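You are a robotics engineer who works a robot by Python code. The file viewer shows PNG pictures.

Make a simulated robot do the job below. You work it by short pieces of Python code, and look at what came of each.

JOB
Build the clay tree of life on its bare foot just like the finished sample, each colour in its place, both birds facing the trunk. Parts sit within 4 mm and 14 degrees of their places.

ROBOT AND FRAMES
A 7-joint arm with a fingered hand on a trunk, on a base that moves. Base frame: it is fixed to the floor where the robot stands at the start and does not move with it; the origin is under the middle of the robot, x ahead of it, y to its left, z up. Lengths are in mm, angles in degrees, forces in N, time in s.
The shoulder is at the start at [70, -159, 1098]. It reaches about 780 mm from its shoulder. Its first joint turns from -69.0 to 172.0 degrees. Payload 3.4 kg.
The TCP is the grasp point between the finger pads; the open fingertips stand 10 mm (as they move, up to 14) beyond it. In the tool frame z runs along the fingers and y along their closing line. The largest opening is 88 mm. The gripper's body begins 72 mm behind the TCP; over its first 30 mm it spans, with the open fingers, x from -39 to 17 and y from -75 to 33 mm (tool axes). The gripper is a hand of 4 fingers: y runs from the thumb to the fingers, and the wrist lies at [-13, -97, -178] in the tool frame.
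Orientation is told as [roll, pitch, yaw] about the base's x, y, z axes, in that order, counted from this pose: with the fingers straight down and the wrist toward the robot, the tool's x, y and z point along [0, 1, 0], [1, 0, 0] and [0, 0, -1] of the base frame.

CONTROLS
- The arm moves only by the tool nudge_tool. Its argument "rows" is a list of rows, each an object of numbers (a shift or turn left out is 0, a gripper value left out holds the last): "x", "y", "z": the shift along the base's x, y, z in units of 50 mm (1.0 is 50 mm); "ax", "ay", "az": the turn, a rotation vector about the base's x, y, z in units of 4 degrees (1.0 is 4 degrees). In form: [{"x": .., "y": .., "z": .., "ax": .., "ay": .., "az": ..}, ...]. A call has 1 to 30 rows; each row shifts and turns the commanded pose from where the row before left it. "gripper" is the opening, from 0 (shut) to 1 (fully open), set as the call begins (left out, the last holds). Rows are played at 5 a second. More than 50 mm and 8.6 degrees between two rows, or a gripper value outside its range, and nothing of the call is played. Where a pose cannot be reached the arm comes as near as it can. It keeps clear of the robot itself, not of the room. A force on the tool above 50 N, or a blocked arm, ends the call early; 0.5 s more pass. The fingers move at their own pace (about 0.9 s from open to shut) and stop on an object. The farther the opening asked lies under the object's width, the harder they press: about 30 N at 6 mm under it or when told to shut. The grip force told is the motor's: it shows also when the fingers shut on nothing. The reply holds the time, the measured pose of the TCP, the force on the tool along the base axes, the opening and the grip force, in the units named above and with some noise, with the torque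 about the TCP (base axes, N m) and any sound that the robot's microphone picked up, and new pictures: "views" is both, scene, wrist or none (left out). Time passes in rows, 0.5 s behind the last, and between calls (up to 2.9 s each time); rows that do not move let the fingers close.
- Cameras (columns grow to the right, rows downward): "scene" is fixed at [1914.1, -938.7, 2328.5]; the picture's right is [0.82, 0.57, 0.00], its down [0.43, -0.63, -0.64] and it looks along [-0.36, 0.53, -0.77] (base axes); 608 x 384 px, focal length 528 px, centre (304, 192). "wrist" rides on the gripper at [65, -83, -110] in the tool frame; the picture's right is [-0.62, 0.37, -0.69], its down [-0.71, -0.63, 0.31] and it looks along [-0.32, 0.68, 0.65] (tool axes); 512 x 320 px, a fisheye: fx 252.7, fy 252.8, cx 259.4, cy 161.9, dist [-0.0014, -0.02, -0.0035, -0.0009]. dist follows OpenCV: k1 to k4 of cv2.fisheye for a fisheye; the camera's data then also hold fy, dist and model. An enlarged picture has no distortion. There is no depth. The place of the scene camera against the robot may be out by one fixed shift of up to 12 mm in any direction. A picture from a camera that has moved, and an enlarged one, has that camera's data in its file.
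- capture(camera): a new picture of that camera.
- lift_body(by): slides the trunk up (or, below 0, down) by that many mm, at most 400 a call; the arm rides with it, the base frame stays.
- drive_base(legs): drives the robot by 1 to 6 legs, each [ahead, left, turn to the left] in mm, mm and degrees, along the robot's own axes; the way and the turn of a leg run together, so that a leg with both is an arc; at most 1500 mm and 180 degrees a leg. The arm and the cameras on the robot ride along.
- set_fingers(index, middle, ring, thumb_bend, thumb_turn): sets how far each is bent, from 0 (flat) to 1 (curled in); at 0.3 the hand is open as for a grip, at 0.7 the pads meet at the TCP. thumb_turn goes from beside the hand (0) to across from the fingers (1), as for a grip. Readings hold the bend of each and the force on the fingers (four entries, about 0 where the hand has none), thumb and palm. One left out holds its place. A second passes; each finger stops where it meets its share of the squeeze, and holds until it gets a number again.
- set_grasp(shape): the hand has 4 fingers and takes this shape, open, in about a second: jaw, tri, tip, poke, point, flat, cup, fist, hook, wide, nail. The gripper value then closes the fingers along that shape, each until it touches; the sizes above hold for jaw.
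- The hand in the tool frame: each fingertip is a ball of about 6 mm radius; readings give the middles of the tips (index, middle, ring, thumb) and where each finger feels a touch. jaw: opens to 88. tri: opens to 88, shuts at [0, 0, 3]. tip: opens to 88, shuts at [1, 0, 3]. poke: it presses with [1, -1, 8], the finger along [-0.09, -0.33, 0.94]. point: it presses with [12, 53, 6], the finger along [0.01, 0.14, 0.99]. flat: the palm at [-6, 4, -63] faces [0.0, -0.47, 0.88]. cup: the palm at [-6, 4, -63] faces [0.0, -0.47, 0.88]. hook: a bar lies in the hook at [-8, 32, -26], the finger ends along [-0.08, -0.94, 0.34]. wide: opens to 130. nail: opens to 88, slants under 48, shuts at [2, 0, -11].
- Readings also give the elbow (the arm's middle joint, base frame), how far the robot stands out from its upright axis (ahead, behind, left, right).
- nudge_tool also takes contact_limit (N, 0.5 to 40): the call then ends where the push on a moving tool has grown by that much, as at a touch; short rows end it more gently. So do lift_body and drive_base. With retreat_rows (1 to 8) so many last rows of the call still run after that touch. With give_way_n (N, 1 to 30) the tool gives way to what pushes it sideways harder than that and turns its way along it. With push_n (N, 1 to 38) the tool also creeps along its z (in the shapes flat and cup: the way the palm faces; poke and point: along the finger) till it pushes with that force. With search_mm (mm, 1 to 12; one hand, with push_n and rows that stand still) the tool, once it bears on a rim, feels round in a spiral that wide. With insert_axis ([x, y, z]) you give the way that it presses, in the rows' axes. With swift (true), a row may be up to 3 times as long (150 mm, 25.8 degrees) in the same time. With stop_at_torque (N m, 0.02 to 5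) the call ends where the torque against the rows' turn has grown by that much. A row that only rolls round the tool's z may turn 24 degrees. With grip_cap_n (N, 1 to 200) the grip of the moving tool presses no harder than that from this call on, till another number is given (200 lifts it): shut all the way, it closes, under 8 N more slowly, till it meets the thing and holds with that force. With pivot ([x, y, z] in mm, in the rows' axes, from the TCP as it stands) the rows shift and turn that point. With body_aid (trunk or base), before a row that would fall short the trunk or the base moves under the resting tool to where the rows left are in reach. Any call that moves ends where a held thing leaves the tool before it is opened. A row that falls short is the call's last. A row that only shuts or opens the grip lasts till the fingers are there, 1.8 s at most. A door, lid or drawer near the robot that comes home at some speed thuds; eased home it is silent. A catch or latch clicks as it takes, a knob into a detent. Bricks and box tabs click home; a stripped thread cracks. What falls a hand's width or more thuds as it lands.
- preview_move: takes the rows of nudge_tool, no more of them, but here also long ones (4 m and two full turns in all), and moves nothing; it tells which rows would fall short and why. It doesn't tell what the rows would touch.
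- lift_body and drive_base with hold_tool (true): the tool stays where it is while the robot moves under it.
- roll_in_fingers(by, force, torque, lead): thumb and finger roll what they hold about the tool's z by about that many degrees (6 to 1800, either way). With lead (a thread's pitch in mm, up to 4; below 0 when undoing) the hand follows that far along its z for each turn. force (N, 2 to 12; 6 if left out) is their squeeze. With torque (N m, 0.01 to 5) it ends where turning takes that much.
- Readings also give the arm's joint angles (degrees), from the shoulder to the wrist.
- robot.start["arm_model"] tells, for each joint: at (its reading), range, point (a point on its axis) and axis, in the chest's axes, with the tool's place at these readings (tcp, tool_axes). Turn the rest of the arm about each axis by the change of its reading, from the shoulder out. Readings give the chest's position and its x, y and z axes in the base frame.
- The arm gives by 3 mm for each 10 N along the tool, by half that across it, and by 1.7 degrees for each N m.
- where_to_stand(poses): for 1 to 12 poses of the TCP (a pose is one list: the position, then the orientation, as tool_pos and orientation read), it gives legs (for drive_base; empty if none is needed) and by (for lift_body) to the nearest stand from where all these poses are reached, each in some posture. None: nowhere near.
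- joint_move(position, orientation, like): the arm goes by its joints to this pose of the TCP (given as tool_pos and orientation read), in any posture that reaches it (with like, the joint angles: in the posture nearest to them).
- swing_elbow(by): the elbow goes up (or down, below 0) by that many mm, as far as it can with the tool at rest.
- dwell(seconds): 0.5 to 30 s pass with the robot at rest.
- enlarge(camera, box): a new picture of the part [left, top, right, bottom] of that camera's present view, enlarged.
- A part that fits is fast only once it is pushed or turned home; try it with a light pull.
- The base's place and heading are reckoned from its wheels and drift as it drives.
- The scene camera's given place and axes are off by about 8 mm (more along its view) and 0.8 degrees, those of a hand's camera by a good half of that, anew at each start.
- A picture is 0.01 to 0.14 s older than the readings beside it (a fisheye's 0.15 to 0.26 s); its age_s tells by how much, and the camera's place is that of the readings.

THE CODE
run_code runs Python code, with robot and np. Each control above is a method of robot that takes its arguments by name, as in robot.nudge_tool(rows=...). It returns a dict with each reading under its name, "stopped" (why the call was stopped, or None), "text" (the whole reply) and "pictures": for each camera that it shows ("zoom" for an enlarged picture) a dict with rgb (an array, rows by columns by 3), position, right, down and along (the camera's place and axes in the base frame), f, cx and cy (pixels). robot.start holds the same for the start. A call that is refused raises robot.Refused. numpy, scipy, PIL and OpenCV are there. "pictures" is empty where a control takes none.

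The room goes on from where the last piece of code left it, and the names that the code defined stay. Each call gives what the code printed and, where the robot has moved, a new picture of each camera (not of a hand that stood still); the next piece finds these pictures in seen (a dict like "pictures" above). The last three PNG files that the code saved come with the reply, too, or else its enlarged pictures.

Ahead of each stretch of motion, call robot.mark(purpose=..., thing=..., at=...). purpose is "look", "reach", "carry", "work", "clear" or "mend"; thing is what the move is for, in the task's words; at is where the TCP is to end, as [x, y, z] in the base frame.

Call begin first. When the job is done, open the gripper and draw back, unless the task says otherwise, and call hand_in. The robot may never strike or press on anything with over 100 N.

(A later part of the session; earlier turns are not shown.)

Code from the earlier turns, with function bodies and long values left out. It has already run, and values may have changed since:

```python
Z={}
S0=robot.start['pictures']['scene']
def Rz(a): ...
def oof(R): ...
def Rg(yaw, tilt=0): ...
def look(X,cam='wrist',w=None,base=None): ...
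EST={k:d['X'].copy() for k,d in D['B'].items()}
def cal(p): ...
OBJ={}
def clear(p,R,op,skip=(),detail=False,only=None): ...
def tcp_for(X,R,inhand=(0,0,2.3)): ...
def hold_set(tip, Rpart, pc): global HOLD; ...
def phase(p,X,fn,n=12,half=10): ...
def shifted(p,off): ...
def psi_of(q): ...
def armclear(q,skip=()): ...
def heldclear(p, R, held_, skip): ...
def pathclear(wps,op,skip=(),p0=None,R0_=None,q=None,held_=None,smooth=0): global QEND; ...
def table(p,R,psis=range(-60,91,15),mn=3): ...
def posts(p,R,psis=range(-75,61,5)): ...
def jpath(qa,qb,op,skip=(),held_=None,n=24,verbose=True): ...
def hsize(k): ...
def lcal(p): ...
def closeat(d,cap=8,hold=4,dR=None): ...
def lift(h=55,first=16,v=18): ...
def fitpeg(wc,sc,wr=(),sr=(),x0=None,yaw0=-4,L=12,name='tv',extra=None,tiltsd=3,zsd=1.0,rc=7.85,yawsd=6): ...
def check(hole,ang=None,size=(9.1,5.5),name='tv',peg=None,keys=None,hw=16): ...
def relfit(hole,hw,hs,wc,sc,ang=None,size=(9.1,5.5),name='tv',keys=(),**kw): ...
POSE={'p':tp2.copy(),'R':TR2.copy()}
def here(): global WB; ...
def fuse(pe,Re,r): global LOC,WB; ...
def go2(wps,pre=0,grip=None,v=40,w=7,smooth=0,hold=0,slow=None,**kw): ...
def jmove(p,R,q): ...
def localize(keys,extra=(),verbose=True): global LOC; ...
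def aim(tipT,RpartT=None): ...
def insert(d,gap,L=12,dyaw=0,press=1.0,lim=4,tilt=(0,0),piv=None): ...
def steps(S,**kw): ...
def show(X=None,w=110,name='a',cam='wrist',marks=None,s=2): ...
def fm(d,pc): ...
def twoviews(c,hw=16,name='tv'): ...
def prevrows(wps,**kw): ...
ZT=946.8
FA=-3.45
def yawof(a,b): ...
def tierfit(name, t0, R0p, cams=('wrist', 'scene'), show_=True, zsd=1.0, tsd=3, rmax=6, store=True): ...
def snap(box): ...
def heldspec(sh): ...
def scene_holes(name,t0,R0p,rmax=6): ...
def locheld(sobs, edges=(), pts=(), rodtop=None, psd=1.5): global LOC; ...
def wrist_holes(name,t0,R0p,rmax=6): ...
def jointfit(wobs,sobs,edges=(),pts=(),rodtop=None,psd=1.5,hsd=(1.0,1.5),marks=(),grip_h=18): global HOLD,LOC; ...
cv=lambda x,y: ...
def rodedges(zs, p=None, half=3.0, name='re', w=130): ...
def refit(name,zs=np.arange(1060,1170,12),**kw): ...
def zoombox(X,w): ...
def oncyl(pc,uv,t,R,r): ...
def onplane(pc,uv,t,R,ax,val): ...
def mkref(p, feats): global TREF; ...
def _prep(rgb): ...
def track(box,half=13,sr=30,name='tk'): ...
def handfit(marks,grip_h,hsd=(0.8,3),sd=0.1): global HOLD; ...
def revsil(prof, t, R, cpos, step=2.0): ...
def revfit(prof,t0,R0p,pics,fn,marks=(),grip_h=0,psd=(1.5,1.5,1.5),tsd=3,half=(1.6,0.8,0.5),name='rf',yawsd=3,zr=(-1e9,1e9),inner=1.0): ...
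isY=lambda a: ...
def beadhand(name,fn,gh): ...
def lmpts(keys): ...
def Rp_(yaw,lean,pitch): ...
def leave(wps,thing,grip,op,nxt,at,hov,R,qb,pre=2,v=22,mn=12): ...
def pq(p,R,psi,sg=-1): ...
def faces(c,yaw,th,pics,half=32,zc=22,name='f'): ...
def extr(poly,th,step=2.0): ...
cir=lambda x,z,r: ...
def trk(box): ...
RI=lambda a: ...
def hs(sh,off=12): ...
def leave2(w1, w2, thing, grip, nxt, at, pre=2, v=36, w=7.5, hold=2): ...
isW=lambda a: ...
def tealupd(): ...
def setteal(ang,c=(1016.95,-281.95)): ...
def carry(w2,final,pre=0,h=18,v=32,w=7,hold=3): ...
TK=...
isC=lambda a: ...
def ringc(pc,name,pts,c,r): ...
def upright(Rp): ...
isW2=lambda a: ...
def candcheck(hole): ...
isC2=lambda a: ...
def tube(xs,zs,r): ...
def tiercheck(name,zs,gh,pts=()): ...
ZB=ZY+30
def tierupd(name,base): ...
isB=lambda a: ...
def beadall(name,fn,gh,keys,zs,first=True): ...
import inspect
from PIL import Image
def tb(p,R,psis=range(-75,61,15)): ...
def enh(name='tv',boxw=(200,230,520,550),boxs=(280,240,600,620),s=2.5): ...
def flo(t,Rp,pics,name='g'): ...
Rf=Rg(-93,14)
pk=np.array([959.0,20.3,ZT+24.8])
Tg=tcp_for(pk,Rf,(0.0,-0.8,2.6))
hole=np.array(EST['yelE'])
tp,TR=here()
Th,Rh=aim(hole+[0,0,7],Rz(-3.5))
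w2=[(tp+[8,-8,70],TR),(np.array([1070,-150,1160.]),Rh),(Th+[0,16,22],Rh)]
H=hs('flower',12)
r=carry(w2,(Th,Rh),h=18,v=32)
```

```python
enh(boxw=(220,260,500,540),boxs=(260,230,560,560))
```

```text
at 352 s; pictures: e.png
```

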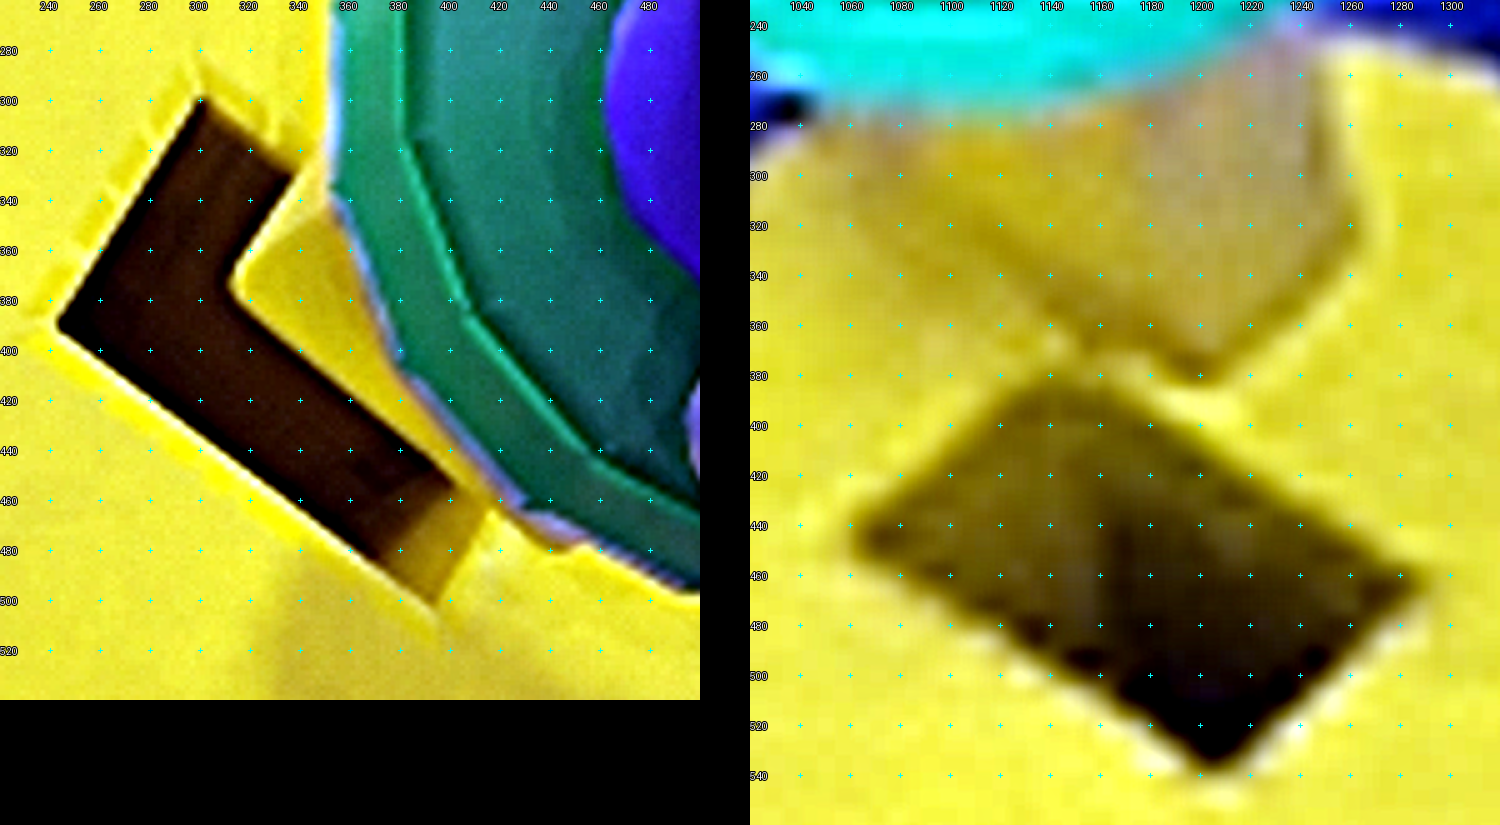

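```python
t,Rp=relfit(hole,dict(SE=(301,298),NE=(242,390),NW=(393,502)),dict(SW=(1057,446),NE=(1292,462),SE=(1206,540)),
  dict(NE=(308,375),NW=(443,486)),dict(SE=(1200,390),NE=(1267,326),SW=(1066,300)),ang=-3.5,size=(8.6,5.1),tiltsd=3,yawsd=4,
  wr=[(352,262),(353,335),(382,408),(428,464),(492,496),(378,197)],sr=[(1110,277),(1010,250),(1210,255),(1272,205),(942,185)])
```

```text
localize ['SE', 'NE', 'NW'] pose [1103.67, -287.22, 1160.93] shift [0.0, 0.77, -0.55] rot [-0.01, -0.01, -0.0] res [0.14, 0.08, 0.11]
  scene shift px [ 7.5 -3.7]
peg [1104.38, -285.06, 1122.82, 0.59, -0.2, -5.47] sd [0.11, 0.11, 0.14, 0.54, 0.53, 1.25] rms 0.41 vs guess [0.02, 1.45, 1.06]
hole-tip [0.39, -1.69, -7.41]
at 352 s; pictures: none, as the robot has not moved
```

```python
Th,Rh=aim(hole+[0,0,3.0],Rz(2.0)@Rp);print(Th-here()[0])
r=go2([(Th,Rh)],v=4,hold=3)
check(hole,-3.5,size=(8.6,5.1));enh(boxw=(220,240,500,540),boxs=(240,260,560,560))
```

```text
[ 0.5 -1.7 -4.4]
stop: None | t 353.6 pos [1104.0, -290.4, 1156.1] ori [13.7, 0.3, -90.2] F [-0.9, 0.1, -0.3] open 6.3 grip 7.9
   q [146.5, 37.5, -90.2, 65.4, -4.2, -65.8, 99.1] elbow [753.8, -167.6, 1357.2] base [404.1, -348.1, 89.5] chest [405.6, -349.2, 1187.8]
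   pose [1104.22, -288.98, 1156.71] aim-read [-0.2, 0.1, -0.4] [-0.0, -0.3, -0.1] psi -35 meanF [0.11, -0.18, -0.23]
tip [1104.71, -286.79, 1118.6] hole-tip [0.06, 0.04, -3.19] part rpy [ 0.6  0.1 -3.4]
at 354 s; pictures: scene, wrist, tv.png, e.png
```

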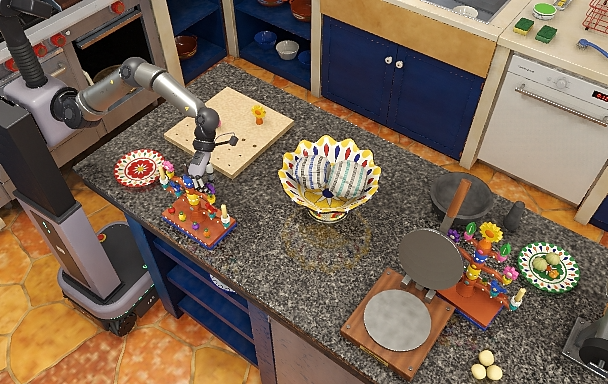

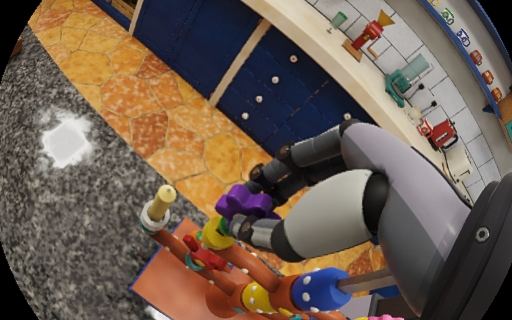

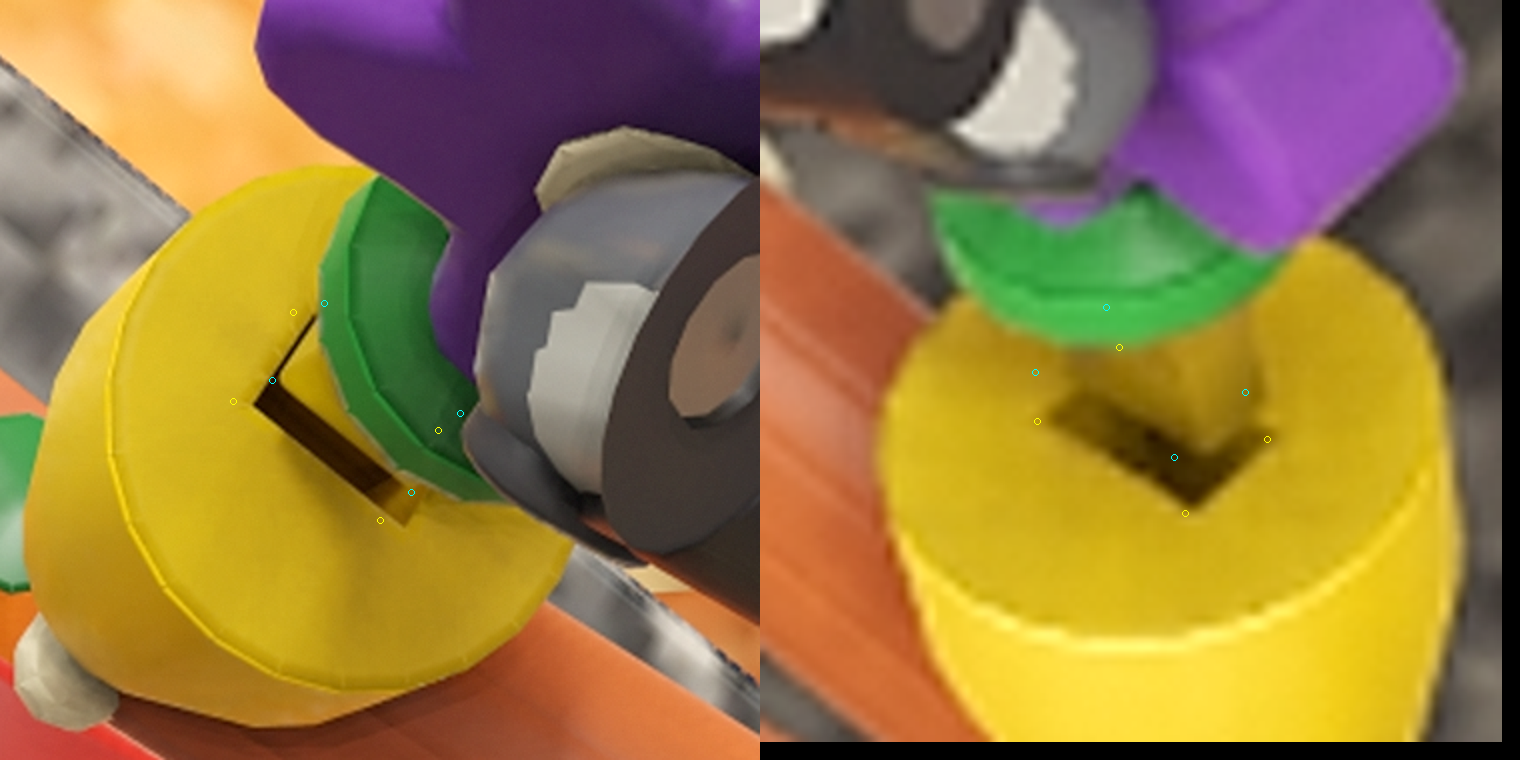

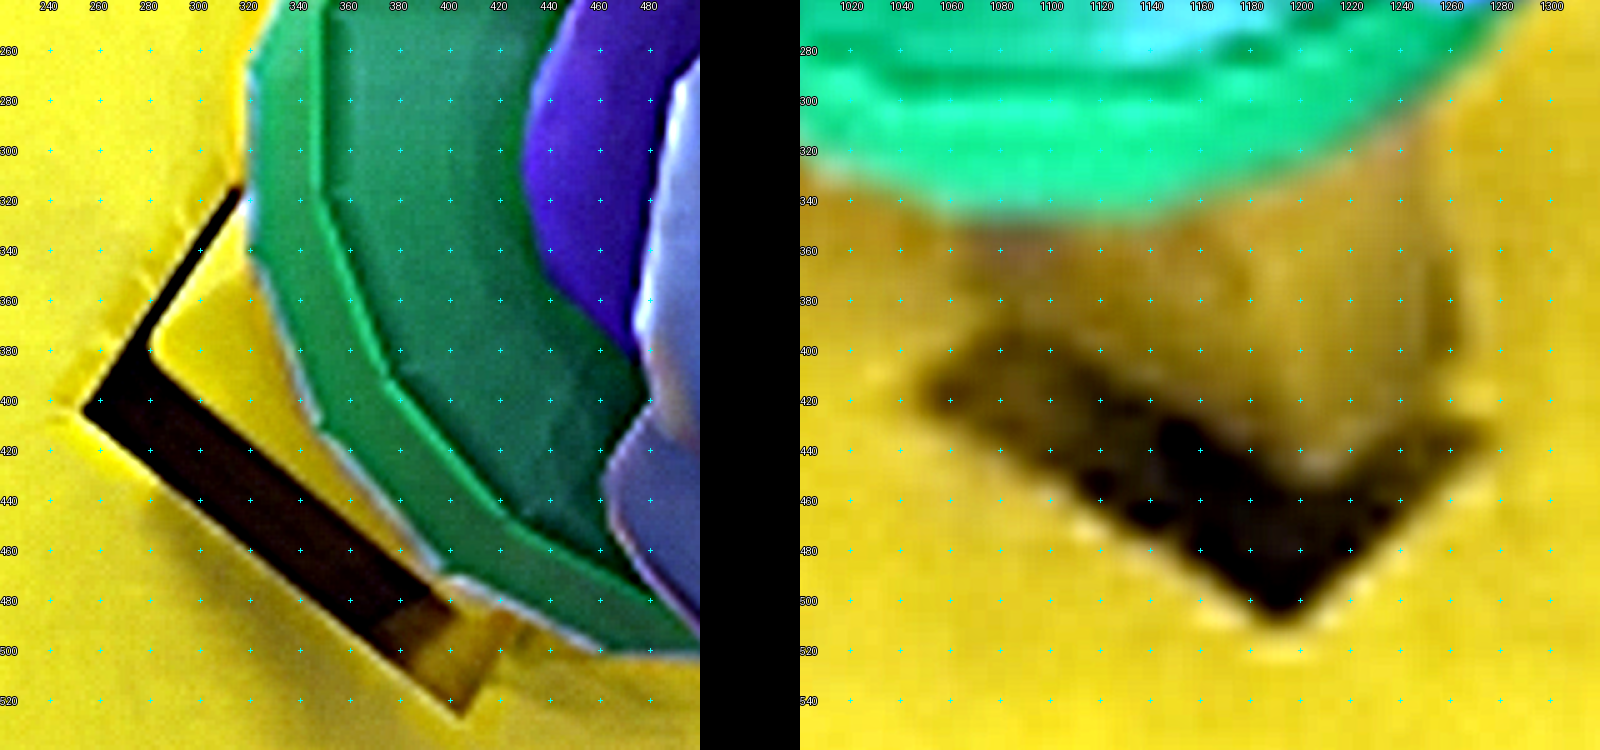

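```python
t,Rp=relfit(hole,dict(SE=(316,312),NE=(253,404),NW=(405,525)),dict(SW=(1043,418),NE=(1279,435),SE=(1192,512)),
  dict(NE=(276,381),NW=(409,492)),dict(SE=(1205,460),NE=(1270,397)),ang=-3.5,size=(8.6,5.1),tiltsd=1.5,yawsd=2,
  wr=[(319,268),(320,340),(348,412),(397,469),(460,501),(346,201)],sr=[(1110,349),(1005,326),(1210,324),(1272,278),(942,250)])
```

```text
localize ['SE', 'NE', 'NW'] pose [1105.0, -288.71, 1156.19] shift [0.78, 0.27, -0.52] rot [0.0, -0.01, 0.01] res [0.13, 0.1, 0.15]
  scene shift px [ 7.9 -3.4]
peg [1105.51, -286.45, 1118.31, 0.58, -0.32, -3.47] sd [0.12, 0.12, 0.15, 0.56, 0.58, 1.3] rms 0.29 vs guess [0.01, 0.07, 0.23]
hole-tip [-0.74, -0.31, -2.9]
at 354 s; pictures: none, as the robot has not moved
```

```python
r=insert((-0.65,-0.2),2.9,L=12,press=1.0,lim=4)
print(r['finger forces']);check(hole,-3.5,size=(8.6,5.1),hw=20)
```

```text
stop: None | t 356.2 pos [1102.9, -291.2, 1140.4] ori [13.7, 0.3, -90.2] F [-0.1, 0.6, 0.8] open 6.9 grip 8.1
   q [145.3, 37.9, -89.2, 67.5, -3.9, -63.5, 100.0] elbow [757.3, -168.9, 1355.3] base [404.1, -348.1, 89.5] chest [405.4, -349.3, 1187.8]
   pose [1103.76, -289.59, 1140.43] aim-read [1.3, 1.5, -0.3] [-0.0, -0.0, 0.1] psi -35 meanF [-0.07, -0.22, 0.92]
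   moved [-1.2, -0.9, -15.8] of [-0.6, -0.2, -15.9]
[3.7, 4.5, 0.0, 0.0, 8.3, 0.0]
tip [1104.29, -287.36, 1102.55] hole-tip [0.47, 0.6, 12.86] part rpy [ 0.6 -0.3 -3.6]
at 356 s; pictures: scene, wrist, tv.png
```

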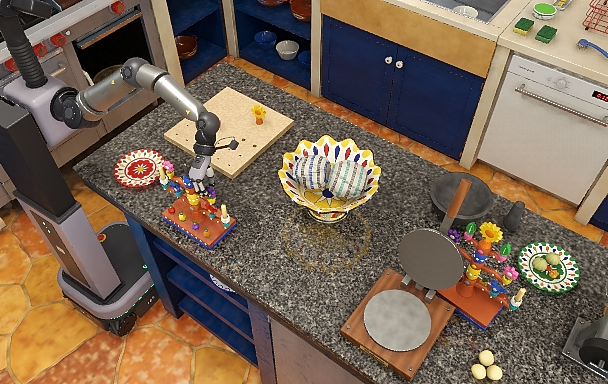

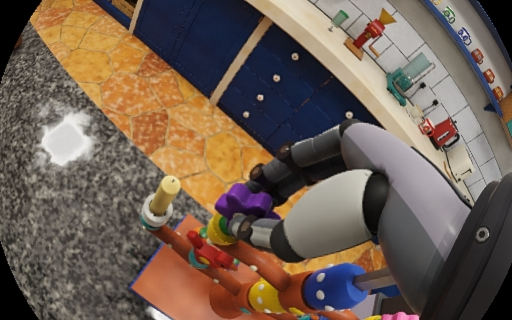

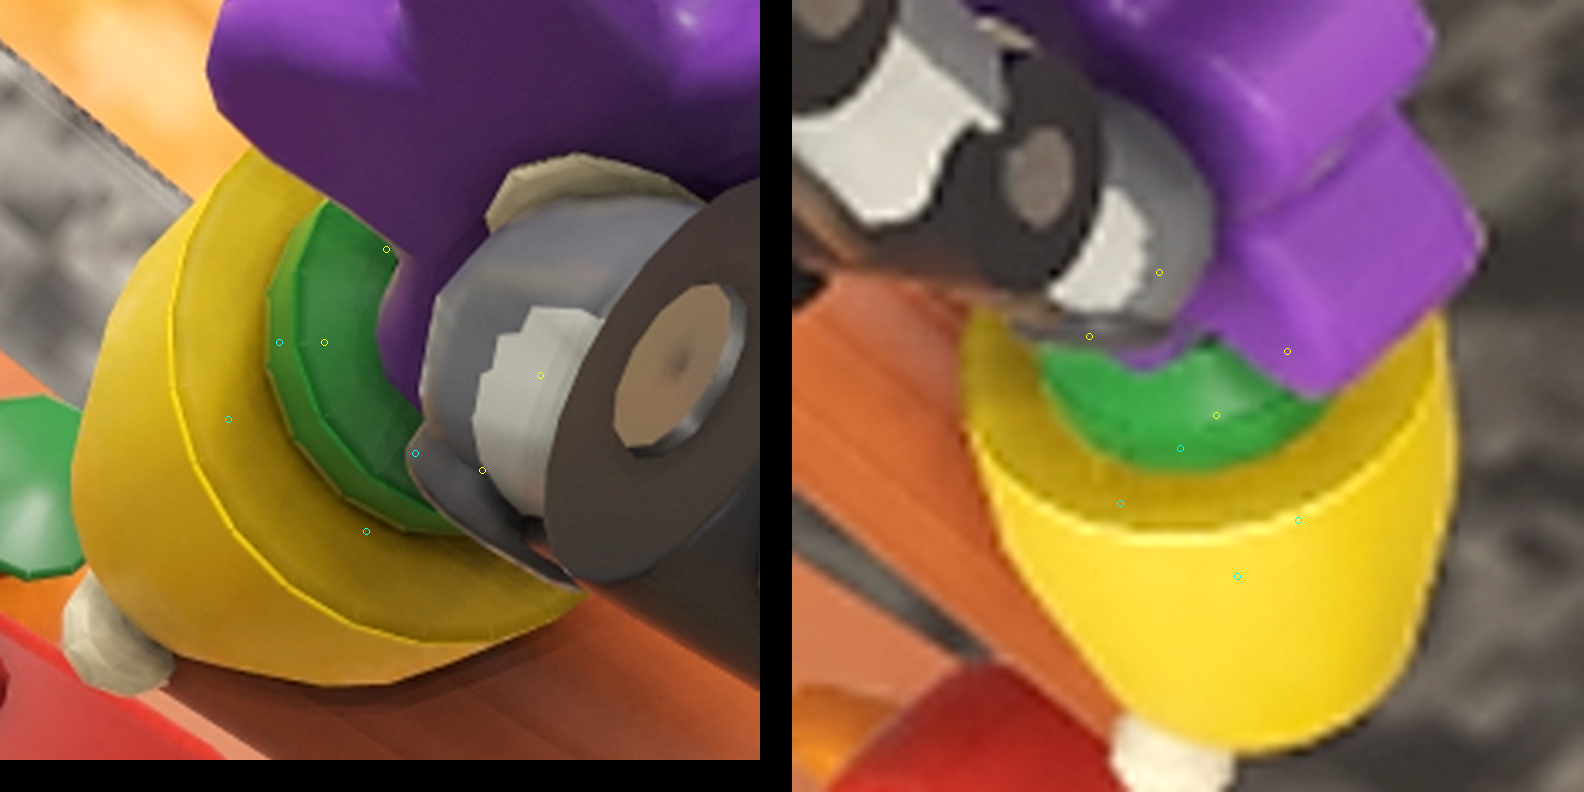

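```python
OBJ['flV']=('flower',hole.copy(),-3.5)
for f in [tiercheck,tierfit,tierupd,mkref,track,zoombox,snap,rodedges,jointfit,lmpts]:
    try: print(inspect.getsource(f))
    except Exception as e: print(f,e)
```

```text
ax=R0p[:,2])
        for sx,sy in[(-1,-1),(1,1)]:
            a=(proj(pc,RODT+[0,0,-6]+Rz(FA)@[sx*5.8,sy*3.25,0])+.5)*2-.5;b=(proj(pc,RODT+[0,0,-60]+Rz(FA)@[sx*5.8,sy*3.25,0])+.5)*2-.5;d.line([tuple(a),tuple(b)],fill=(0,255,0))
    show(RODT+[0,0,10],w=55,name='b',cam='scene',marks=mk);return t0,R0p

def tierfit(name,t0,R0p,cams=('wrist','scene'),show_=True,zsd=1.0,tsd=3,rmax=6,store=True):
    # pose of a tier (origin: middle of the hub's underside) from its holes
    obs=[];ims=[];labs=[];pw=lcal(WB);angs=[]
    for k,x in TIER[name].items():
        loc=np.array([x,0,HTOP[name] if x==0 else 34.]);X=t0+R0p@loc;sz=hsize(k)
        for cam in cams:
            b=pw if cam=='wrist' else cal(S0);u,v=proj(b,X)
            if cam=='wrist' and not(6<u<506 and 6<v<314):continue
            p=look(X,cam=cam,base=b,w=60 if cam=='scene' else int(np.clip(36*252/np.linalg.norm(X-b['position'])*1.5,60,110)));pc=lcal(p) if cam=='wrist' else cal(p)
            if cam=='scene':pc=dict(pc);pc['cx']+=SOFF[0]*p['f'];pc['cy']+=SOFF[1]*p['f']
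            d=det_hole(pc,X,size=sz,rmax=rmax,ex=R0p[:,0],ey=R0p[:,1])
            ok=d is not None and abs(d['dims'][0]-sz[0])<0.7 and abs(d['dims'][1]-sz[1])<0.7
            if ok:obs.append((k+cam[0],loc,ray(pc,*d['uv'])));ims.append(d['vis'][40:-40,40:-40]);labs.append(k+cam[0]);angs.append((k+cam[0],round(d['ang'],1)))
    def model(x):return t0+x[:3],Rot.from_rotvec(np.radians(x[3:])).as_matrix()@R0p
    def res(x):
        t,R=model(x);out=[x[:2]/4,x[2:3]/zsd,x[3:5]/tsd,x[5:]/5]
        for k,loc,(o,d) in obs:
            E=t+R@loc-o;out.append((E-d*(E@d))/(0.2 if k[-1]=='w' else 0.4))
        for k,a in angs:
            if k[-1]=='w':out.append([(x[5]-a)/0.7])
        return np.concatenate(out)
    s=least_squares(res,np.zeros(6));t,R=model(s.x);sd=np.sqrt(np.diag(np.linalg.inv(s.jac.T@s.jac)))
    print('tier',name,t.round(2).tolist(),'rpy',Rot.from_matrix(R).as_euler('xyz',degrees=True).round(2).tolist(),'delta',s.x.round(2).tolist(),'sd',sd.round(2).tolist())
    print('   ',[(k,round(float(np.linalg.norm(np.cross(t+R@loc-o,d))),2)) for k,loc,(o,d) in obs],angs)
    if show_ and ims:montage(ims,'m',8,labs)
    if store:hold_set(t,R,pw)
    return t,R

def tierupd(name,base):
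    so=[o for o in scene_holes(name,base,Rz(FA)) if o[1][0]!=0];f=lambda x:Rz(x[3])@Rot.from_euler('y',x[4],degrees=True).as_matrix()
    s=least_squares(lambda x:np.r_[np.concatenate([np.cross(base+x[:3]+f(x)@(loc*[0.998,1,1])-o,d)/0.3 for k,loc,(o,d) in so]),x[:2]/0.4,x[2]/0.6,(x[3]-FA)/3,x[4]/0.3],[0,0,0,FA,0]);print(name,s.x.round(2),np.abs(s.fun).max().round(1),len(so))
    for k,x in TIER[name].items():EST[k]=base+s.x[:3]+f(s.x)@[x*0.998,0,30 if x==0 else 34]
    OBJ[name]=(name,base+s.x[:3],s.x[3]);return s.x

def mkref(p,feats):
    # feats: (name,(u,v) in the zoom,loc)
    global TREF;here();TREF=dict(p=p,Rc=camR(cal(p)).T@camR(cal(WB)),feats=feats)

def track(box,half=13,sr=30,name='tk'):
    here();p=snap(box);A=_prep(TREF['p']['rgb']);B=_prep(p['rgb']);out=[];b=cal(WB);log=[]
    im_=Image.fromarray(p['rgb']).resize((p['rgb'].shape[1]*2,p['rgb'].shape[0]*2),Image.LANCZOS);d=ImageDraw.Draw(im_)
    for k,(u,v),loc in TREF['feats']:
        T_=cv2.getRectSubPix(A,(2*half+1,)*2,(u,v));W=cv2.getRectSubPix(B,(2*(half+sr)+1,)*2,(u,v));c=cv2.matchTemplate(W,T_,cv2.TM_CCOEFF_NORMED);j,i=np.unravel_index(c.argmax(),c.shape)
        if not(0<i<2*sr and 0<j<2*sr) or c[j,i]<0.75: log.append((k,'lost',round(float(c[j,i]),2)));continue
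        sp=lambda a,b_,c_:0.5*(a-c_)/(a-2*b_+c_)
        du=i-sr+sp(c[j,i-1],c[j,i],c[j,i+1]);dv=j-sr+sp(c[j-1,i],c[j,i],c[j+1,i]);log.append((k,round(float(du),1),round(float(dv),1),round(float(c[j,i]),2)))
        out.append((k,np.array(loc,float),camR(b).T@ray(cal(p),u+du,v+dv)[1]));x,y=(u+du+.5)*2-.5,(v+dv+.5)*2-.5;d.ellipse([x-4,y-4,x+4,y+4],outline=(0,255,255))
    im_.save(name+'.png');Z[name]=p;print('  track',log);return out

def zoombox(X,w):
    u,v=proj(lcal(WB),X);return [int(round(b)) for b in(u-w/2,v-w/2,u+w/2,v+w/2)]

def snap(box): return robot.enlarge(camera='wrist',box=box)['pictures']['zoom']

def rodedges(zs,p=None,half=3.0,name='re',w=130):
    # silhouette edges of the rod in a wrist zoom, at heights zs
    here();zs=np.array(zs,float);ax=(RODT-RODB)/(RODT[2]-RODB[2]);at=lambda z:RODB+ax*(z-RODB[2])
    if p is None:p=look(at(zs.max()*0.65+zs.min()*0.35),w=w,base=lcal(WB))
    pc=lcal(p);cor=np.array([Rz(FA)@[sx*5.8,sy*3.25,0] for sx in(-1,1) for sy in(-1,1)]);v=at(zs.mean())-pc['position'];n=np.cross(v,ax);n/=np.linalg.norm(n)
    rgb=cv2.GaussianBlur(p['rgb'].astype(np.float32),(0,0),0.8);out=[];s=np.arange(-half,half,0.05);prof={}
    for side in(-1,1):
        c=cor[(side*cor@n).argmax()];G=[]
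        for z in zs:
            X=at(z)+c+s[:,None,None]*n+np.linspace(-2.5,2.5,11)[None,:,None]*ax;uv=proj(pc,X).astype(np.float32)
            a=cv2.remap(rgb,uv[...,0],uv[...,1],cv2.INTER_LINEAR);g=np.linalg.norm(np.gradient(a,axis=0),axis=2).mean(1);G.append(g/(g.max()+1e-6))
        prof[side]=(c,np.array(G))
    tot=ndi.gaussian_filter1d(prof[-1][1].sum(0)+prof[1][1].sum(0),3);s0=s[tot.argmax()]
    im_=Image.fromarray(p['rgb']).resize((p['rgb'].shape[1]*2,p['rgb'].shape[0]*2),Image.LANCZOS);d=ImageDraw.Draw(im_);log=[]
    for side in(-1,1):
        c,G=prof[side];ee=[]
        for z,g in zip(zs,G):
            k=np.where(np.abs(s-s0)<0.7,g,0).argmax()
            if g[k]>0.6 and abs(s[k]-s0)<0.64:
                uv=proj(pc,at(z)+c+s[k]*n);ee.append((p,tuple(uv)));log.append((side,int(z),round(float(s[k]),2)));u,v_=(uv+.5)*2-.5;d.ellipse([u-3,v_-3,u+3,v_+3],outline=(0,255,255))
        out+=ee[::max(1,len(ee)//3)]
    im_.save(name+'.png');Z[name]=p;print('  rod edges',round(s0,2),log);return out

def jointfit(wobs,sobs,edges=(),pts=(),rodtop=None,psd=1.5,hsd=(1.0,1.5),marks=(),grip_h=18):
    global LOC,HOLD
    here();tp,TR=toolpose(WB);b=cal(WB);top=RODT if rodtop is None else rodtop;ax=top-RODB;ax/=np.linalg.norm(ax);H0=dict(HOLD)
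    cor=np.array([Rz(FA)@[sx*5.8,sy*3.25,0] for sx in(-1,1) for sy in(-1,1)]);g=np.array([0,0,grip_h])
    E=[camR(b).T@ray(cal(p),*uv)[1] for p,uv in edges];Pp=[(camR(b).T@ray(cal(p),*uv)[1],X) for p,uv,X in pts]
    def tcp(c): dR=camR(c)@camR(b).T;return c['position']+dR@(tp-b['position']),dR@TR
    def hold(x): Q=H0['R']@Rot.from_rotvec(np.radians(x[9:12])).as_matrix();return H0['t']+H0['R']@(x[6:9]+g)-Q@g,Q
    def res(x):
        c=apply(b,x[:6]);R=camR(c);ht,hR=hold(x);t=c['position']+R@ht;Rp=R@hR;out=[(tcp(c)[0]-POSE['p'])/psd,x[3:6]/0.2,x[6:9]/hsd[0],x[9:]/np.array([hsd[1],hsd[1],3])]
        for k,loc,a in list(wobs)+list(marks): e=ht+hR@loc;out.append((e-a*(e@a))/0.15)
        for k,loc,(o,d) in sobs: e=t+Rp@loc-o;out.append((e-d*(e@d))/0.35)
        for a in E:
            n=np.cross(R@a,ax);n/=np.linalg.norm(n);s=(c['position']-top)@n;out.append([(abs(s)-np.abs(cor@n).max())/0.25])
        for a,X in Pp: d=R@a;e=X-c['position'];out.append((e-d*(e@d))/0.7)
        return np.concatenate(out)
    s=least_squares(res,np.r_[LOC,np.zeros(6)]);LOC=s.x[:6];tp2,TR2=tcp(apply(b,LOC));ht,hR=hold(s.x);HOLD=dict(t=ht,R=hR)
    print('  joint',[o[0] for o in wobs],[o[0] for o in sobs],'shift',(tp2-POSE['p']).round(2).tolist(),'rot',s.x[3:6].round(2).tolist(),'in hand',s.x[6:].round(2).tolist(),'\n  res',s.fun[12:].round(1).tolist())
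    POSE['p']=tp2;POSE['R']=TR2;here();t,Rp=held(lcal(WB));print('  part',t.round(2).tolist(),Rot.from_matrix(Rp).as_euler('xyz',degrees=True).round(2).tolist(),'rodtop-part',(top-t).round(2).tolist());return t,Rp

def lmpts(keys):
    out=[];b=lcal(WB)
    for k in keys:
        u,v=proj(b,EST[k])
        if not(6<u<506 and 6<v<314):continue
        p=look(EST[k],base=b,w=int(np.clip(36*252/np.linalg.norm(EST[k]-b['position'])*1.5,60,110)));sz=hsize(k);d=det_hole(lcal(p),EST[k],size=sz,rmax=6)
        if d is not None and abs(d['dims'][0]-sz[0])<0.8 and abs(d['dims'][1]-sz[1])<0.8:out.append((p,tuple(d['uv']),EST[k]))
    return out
at 356 s; pictures: none, as the robot has not moved
```

```python
ZP=ZB+41.9
pk=np.array([749.3,87.9,ZT+19]);pl=np.array([1017.1,-281.4,ZP+19])
sv=OBJ['pink']
for ln in(0,10,20):
  for y in(-83,-73,-63):
    R1=Rg(y,ln);R2=Rg(y-10.3,ln);a=tcp_for(pk,R1);b=tcp_for(pl,R2)
    c1=clear(a,R1,50,['tray'],detail=True)
    OBJ['pink']=('pink',np.array([1017.1,-281.4,ZP]),FA);c2=clear(b,R2,46,detail=True);OBJ['pink']=sv
    f=lambda X,R:max([(m,psi,q[6]) for psi,q,m in tb(X,R) if q[5]<0 and q[0]>60 and q[6]>0] or [None])
    print(ln,y,{k:float(v) for k,v in c1.items()},{k:float(v) for k,v in c2.items()},f(a,R1),f(b,R2),f(b+[0,0,65],R2))
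```

```text
0 -83 {'pink': 7.1, 'leaf1': 21.4, 'sun': 77.9, 'leaf2': 98.8} {'pink': 5.1, 'foot': 10.7, 'beadB': 18.4, 'yel': 55.6} (21, -30, 143) (35, -60, 78) (25, -45, 83)
0 -73 {'pink': 7.2, 'leaf1': 17.7, 'sun': 90.0, 'leaf2': 96.3} {'pink': 5.2, 'foot': 10.6, 'beadB': 18.5, 'yel': 55.6} (26, -15, 146) (40, -60, 68) (33, -60, 66)
0 -63 {'pink': 7.2, 'leaf1': 16.4, 'leaf2': 95.3, 'sun': 104.8} {'pink': 5.3, 'foot': 10.1, 'beadB': 18.5, 'flV': 55.3} (26, -15, 140) (40, -60, 57) (35, -60, 56)
10 -83 {'pink': 7.1, 'leaf1': 23.6, 'sun': 100.1, 'leaf2': 100.5} {'pink': 5.1, 'foot': 16.1, 'beadB': 17.6, 'yel': 54.5} (17, -30, 152) (41, -60, 82) (36, -60, 80)
10 -73 {'pink': 7.2, 'leaf1': 19.3, 'leaf2': 97.8, 'sun': 112.4} {'pink': 5.2, 'foot': 15.4, 'beadB': 17.6, 'yel': 54.5} (15, -15, 157) (41, -60, 71) (36, -60, 69)
10 -63 {'pink': 7.2, 'leaf1': 17.1, 'leaf2': 96.5, 'sun': 126.3} {'pink': 5.3, 'foot': 14.6, 'beadB': 17.7, 'yel': 54.5} (19, -15, 152) (41, -60, 58) (36, -60, 57)
20 -83 {'pink': 3.3, 'leaf1': 25.9, 'leaf2': 102.1, 'sun': 121.6} {'pink': 3.3, 'beadB': 16.7, 'foot': 16.9, 'flP': 48.1} (9, -30, 163) (41, -75, 76) (37, -60, 85)
20 -73 {'pink': 4.6, 'leaf1': 21.1, 'leaf2': 98.9, 'sun': 134.2} {'pink': 4.6, 'foot': 16.1, 'beadB': 16.7, 'flP': 50.7} (11, -30, 158) (39, -75, 62) (37, -60, 72)
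20 -63 {'pink': 6.1, 'leaf1': 18.1, 'leaf2': 97.1, 'sun': 147.5} {'pink': 5.3, 'foot': 15.5, 'beadB': 16.9, 'flP': 51.8} (9, -30, 153) (38, -75, 45) (35, -60, 57)
at 356 s; pictures: none, as the robot has not moved
```

```python
tp,TR=here()
Rt=Rg(-83,5);pk=np.array([749.3,87.9,ZT+19]);Tg=tcp_for(pk,Rt,(0,-0.8,2.6));hov=Tg+[0,0,34];print(Tg,[x for x in tb(hov,Rt) if x[1][5]<0])
w1=[(tp+[0,0,38],TR)];w2=[(tp+[0,35,52],TR),(np.array([1030,-130,1170.]),Rt),(hov+[25,-25,50],Rt),(hov,Rt)]
pathclear(w2,29,p0=w1[0][0],R0_=TR);prevrows(w1+w2+[(Tg,Rt)],v=36,smooth=1)
wp=[(tp+[0,0,38],TR),(tp+[-3,45,56],TR)]
pathclear(wp,29,skip=['flV']);qb=pq(hov,Rt,-30);jpath(QEND,qb,29)
```

```text
[749.2  87.1 968.4] [(-60, [108, -17, -60, 77, 33, -89, 129], 5), (-45, [116, -11, -46, 77, 20, -85, 137], 11), (-30, [122, -4, -34, 77, 8, -83, 146], 19), (-15, [127, 4, -22, 77, -6, -83, 155], 16), (0, [130, 14, -11, 77, -18, -85, 164], 7)]
hand [(14.2, 'flV', [1104.0, -277.0, 1184.0]), (17.3, 'pink', [749.0, 87.0, 1002.0])] 
arm (132, 'foot', [1104.0, -277.0, 1184.0]) margin (9, np.float64(0.0)) maxerr 0.0 end q [114. -14. -51.  77.  25. -86. 134.] psi -51
20 rows: every row is in reach
hand [(28.8, 'yel', [1104.0, -290.0, 1153.0]), (37.4, 'foot', [1102.0, -268.0, 1187.0])] 
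arm (101, 'foot', [1104.0, -290.0, 1153.0]) margin (23, np.float64(0.0)) maxerr 0.0 end q [143.  37. -89.  55.  -1. -77.  99.] psi -39
joint path: hand (17.4, 'pink', [749.0, 87.0, 1002.0]) arm (158, 'foot') held None dev 94 zmin 1002 zmax 1196 max tilt 16 dq [-21. -41.  56.  22.   9.  -6.  47.]
at 356 s; pictures: scene, wrist
```

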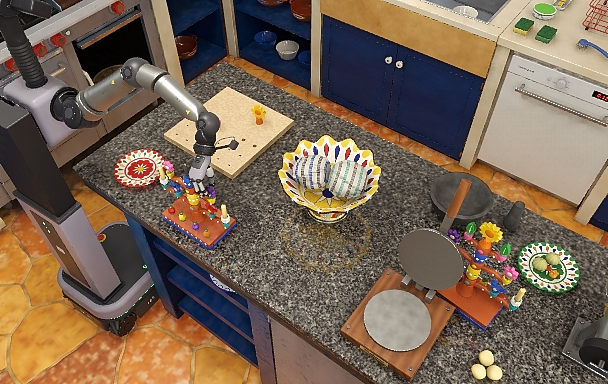

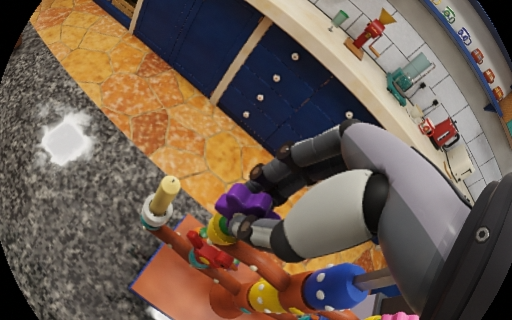

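```python
hov=Tg+[0,0,38];qb=pq(hov,Rt,-27)
wp=[(tp+[0,0,42],TR),(tp+[-3,45,58],TR)]
pathclear(wp,52,skip=[]);c,dev=jpath(QEND,qb,52)
if c>12:
    r=leave(wp,'purple flower',0.6,52,'pink tier',Tg,hov,Rt,qb,mn=10)
    localize(TK)
    t,Rp=tierfit('pink',np.array([749.3,87.9,ZT]),Rz(6.8),store=False)
    p=look(np.array([1040,-282,1115.]),cam='scene',base=cal(S0),w=90);Image.fromarray(p['rgb']).save('a.png')
```

```text
hand [(17.1, 'flV', [1104.0, -290.0, 1153.0]), (17.6, 'flV', [1104.0, -290.0, 1166.0])] 
arm (101, 'foot', [1104.0, -290.0, 1153.0]) margin (23, np.float64(0.0)) maxerr 0.0 end q [143.  37. -90.  55.  -1. -77.  98.] psi -39
joint path: hand (25.1, 'pink', [749.0, 87.0, 1006.0]) arm (159, 'foot') held None dev 91 zmin 1006 zmax 1198 max tilt 16 dq [-19. -39.  58.  22.   6.  -6.  49.]
stop: None | t 359.6 pos [1100.4, -245.1, 1198.6] ori [13.8, 0.3, -90.2] F [0.6, -0.3, 0.3] open 54.4 grip 0.0
   q [144.4, 35.7, -88.8, 56.7, -3.0, -76.4, 99.4] elbow [752.6, -160.7, 1357.9] base [404.1, -348.1, 89.5] chest [405.4, -349.1, 1187.8]
   pose [1100.41, -244.43, 1198.86] aim-read [0.8, -0.4, -1.0] [0.0, 0.0, 0.0] psi -38 meanF None
joint path: hand (25.1, 'pink', [749.0, 87.0, 1006.0]) arm (161, 'foot') held None dev 92 zmin 1006 zmax 1201 max tilt 16 dq [-21. -38.  57.  20.   8.  -7.  48.]
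stop: None | t 361.7 pos [748.8, 87.6, 1006.9] ori [5.1, 0.0, -83.0] F [0.2, -0.6, 0.4] open 54.3 grip 0.1
   q [123.3, -4.3, -33.4, 77.5, 7.1, -83.0, 146.4] elbow [559.5, -34.2, 1323.0] base [404.1, -348.1, 89.5] chest [404.5, -348.9, 1188.5]
   pose [748.85, 87.92, 1006.71] aim-read [0.7, -1.9, -0.7] [-0.0, 0.1, 0.1] psi -30 meanF None
  localize ['t_frR', 't_frO', 't_birdB', 't_birdR', 'pinkH', 'pinkE', 't_cup1', 't_cup2', 't_flV'] pose [749.78, 88.21, 1007.52] shift [0.93, 0.29, 0.81] rot [0.07, -0.2, 0.16] res [0.02, 0.1, 0.07, 0.21, 0.17, 0.12, 0.2, 0.08, 0.06]
tier pink [749.19, 88.1, 946.72] rpy [0.17, -0.06, 6.77] delta [-0.11, 0.2, -0.08, 0.17, -0.04, -0.03] sd [0.36, 1.4, 0.32, 2.6, 0.62, 0.33]
    [('pinkHw', 0.02), ('pinkHs', 0.01), ('pinkEw', 0.02), ('pinkEs', 0.04)] [('pinkHw', np.float64(0.2)), ('pinkHs', np.float64(-0.2)), ('pinkEw', np.float64(-0.1)), ('pinkEs', np.float64(-0.3))]
at 362 s; pictures: scene, wrist, m.png, a.png
```

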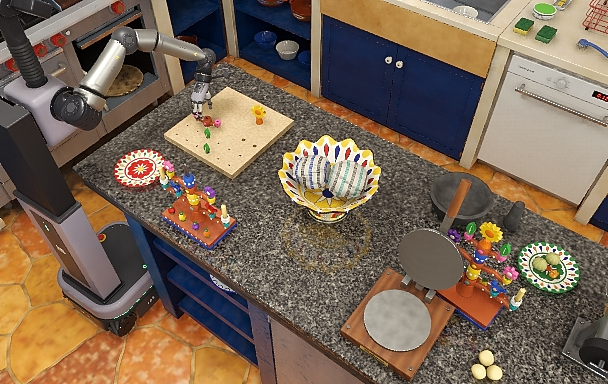

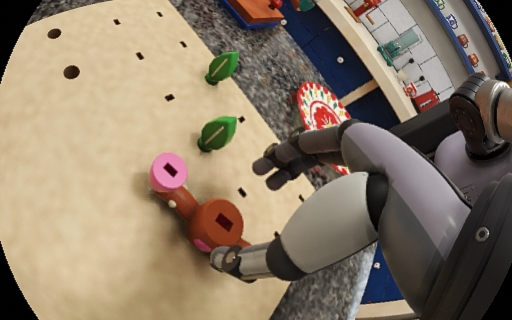

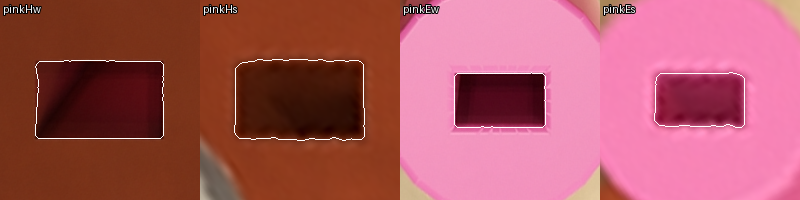

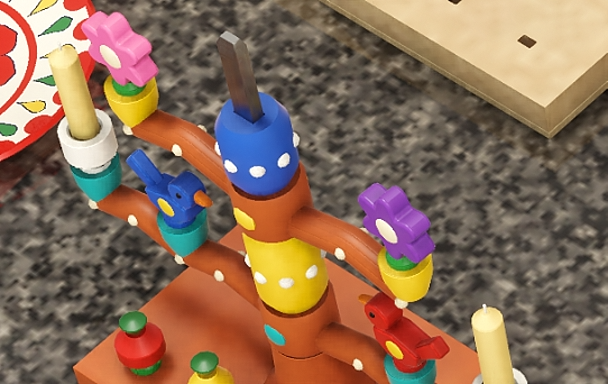

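```python
c=np.array([749.2,88.1,ZT])
pw=lcal(look(c+[5,10,18],base=lcal(WB),w=85));Image.fromarray(pw['rgb']).resize((1024,1024),Image.LANCZOS).save('a.png')
ps=cal(look(c+[0,0,18],cam='scene',base=cal(S0),w=50))
faces(c,6.8,36,[pw,ps],name='f1',zc=15)
Z['leafB']=[lcal(look(np.array(OBJ[n][1])+[0,0,22],base=lcal(WB),w=70)) for n in('leaf1','leaf2')]
```

```text
at 362 s; pictures: a.png, f1.png
```

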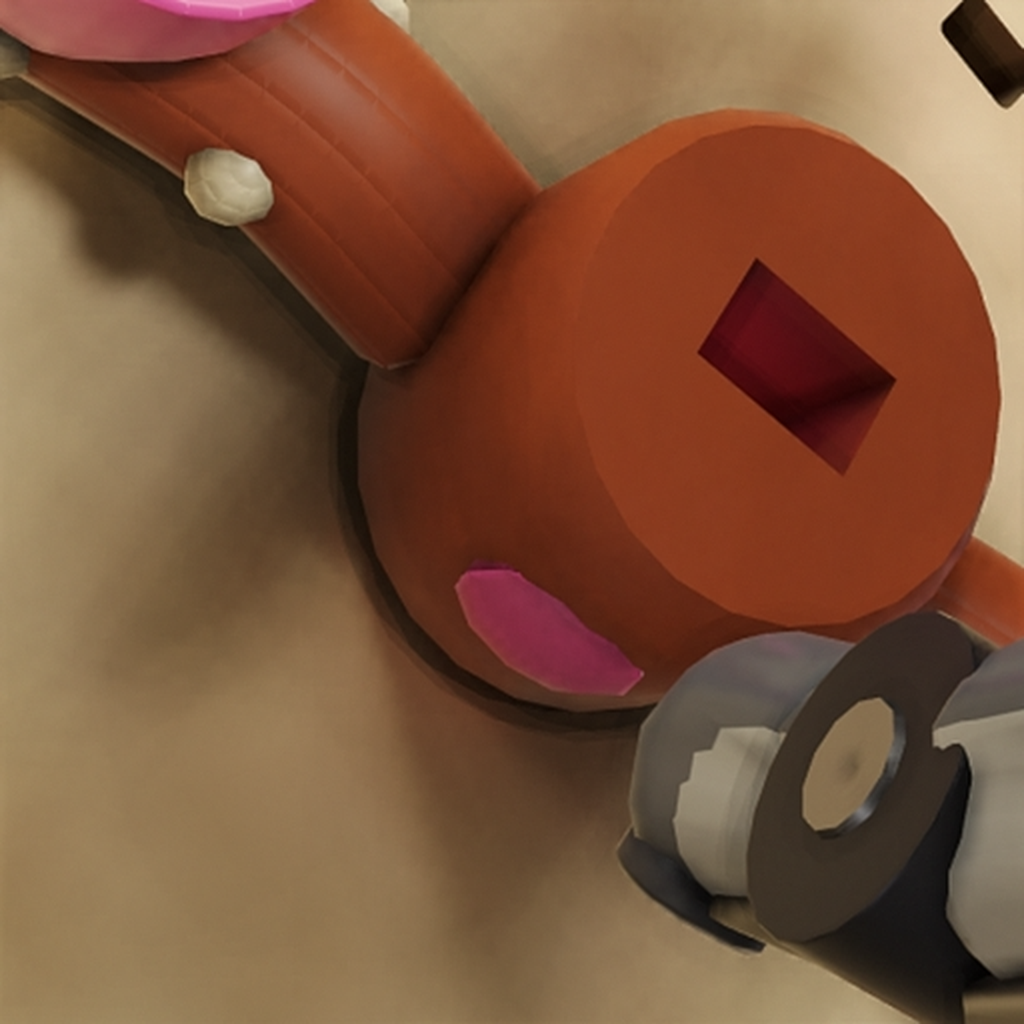

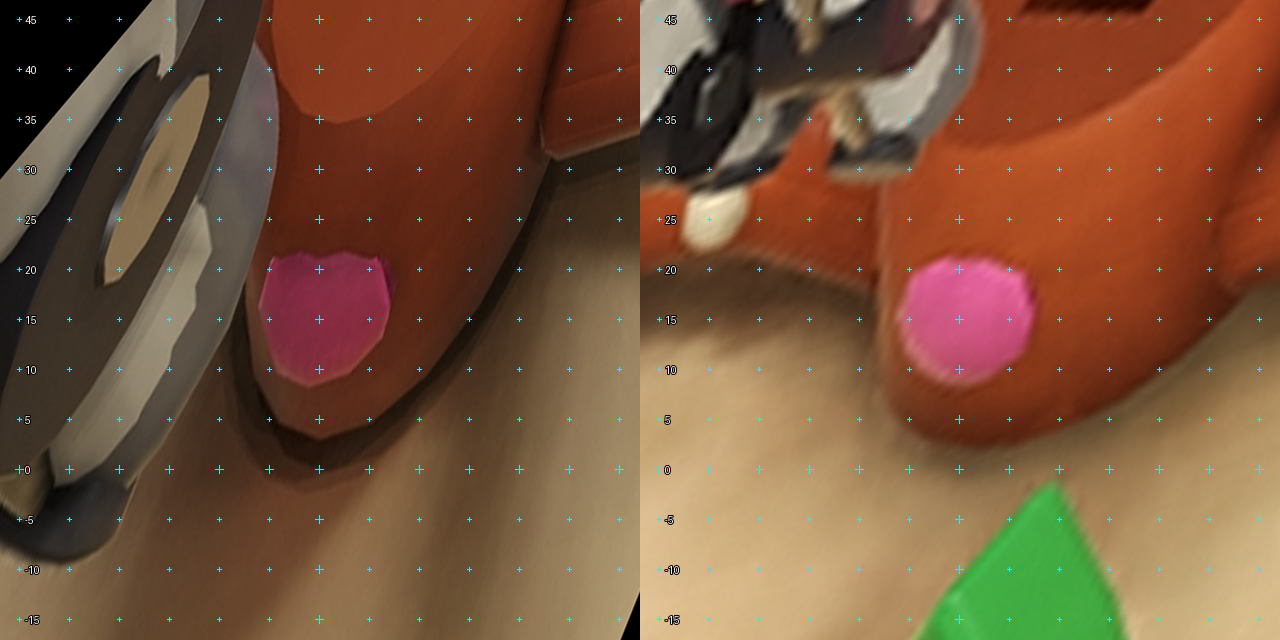

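```python
pk=np.array([749.2,88.1,ZT+18.5]);Tg=tcp_for(pk,Rt,(0,-1.0,2.6))
pathclear([(Tg,Rt)],54,skip=['tray'])
r=go2([(Tg+[0,0,16],Rt),(Tg,Rt)],v=10,hold=2)
localize(TK);print(POSE['p']-Tg,r['fingertips']);show(w=130,s=1)
```

```text
hand [(8.3, 'pink', [749.0, 87.0, 968.0]), (10.1, 'pink', [749.0, 87.0, 981.0])] 
arm (137, 'pink', [749.0, 87.0, 968.0]) margin (19, np.float64(0.0)) maxerr 0.0 end q [118.  -3. -33.  76.   9. -79. 147.] psi -30
stop: None | t 363.2 pos [749.6, 86.3, 967.4] ori [4.6, -0.1, -83.1] F [-0.7, 0.2, -0.2] open 54.3 grip 0.1
   q [118.6, -3.1, -32.3, 76.5, 8.5, -79.7, 147.2] elbow [565.0, -21.9, 1300.0] base [404.1, -348.1, 89.5] chest [404.3, -348.8, 1188.5]
   pose [749.11, 87.27, 967.86] aim-read [-0.0, -0.4, 0.1] [0.1, -0.5, 0.1] psi -30 meanF [0.16, 0.41, 0.19]
  localize ['t_frR', 't_birdR', 'pinkE', 't_cup2'] pose [749.03, 87.41, 968.25] shift [-0.08, 0.14, 0.38] rot [0.02, -0.02, 0.07] res [0.06, 0.15, 0.07, 0.09]
[-0.1  0.3  0.4] [[7.4, 33.9, 3.6], [-7.9, 32.3, 3.0], [-21.9, -6.2, -47.3], [0.5, -34.0, 2.8]]
at 363 s; pictures: scene, wrist, a.png
```

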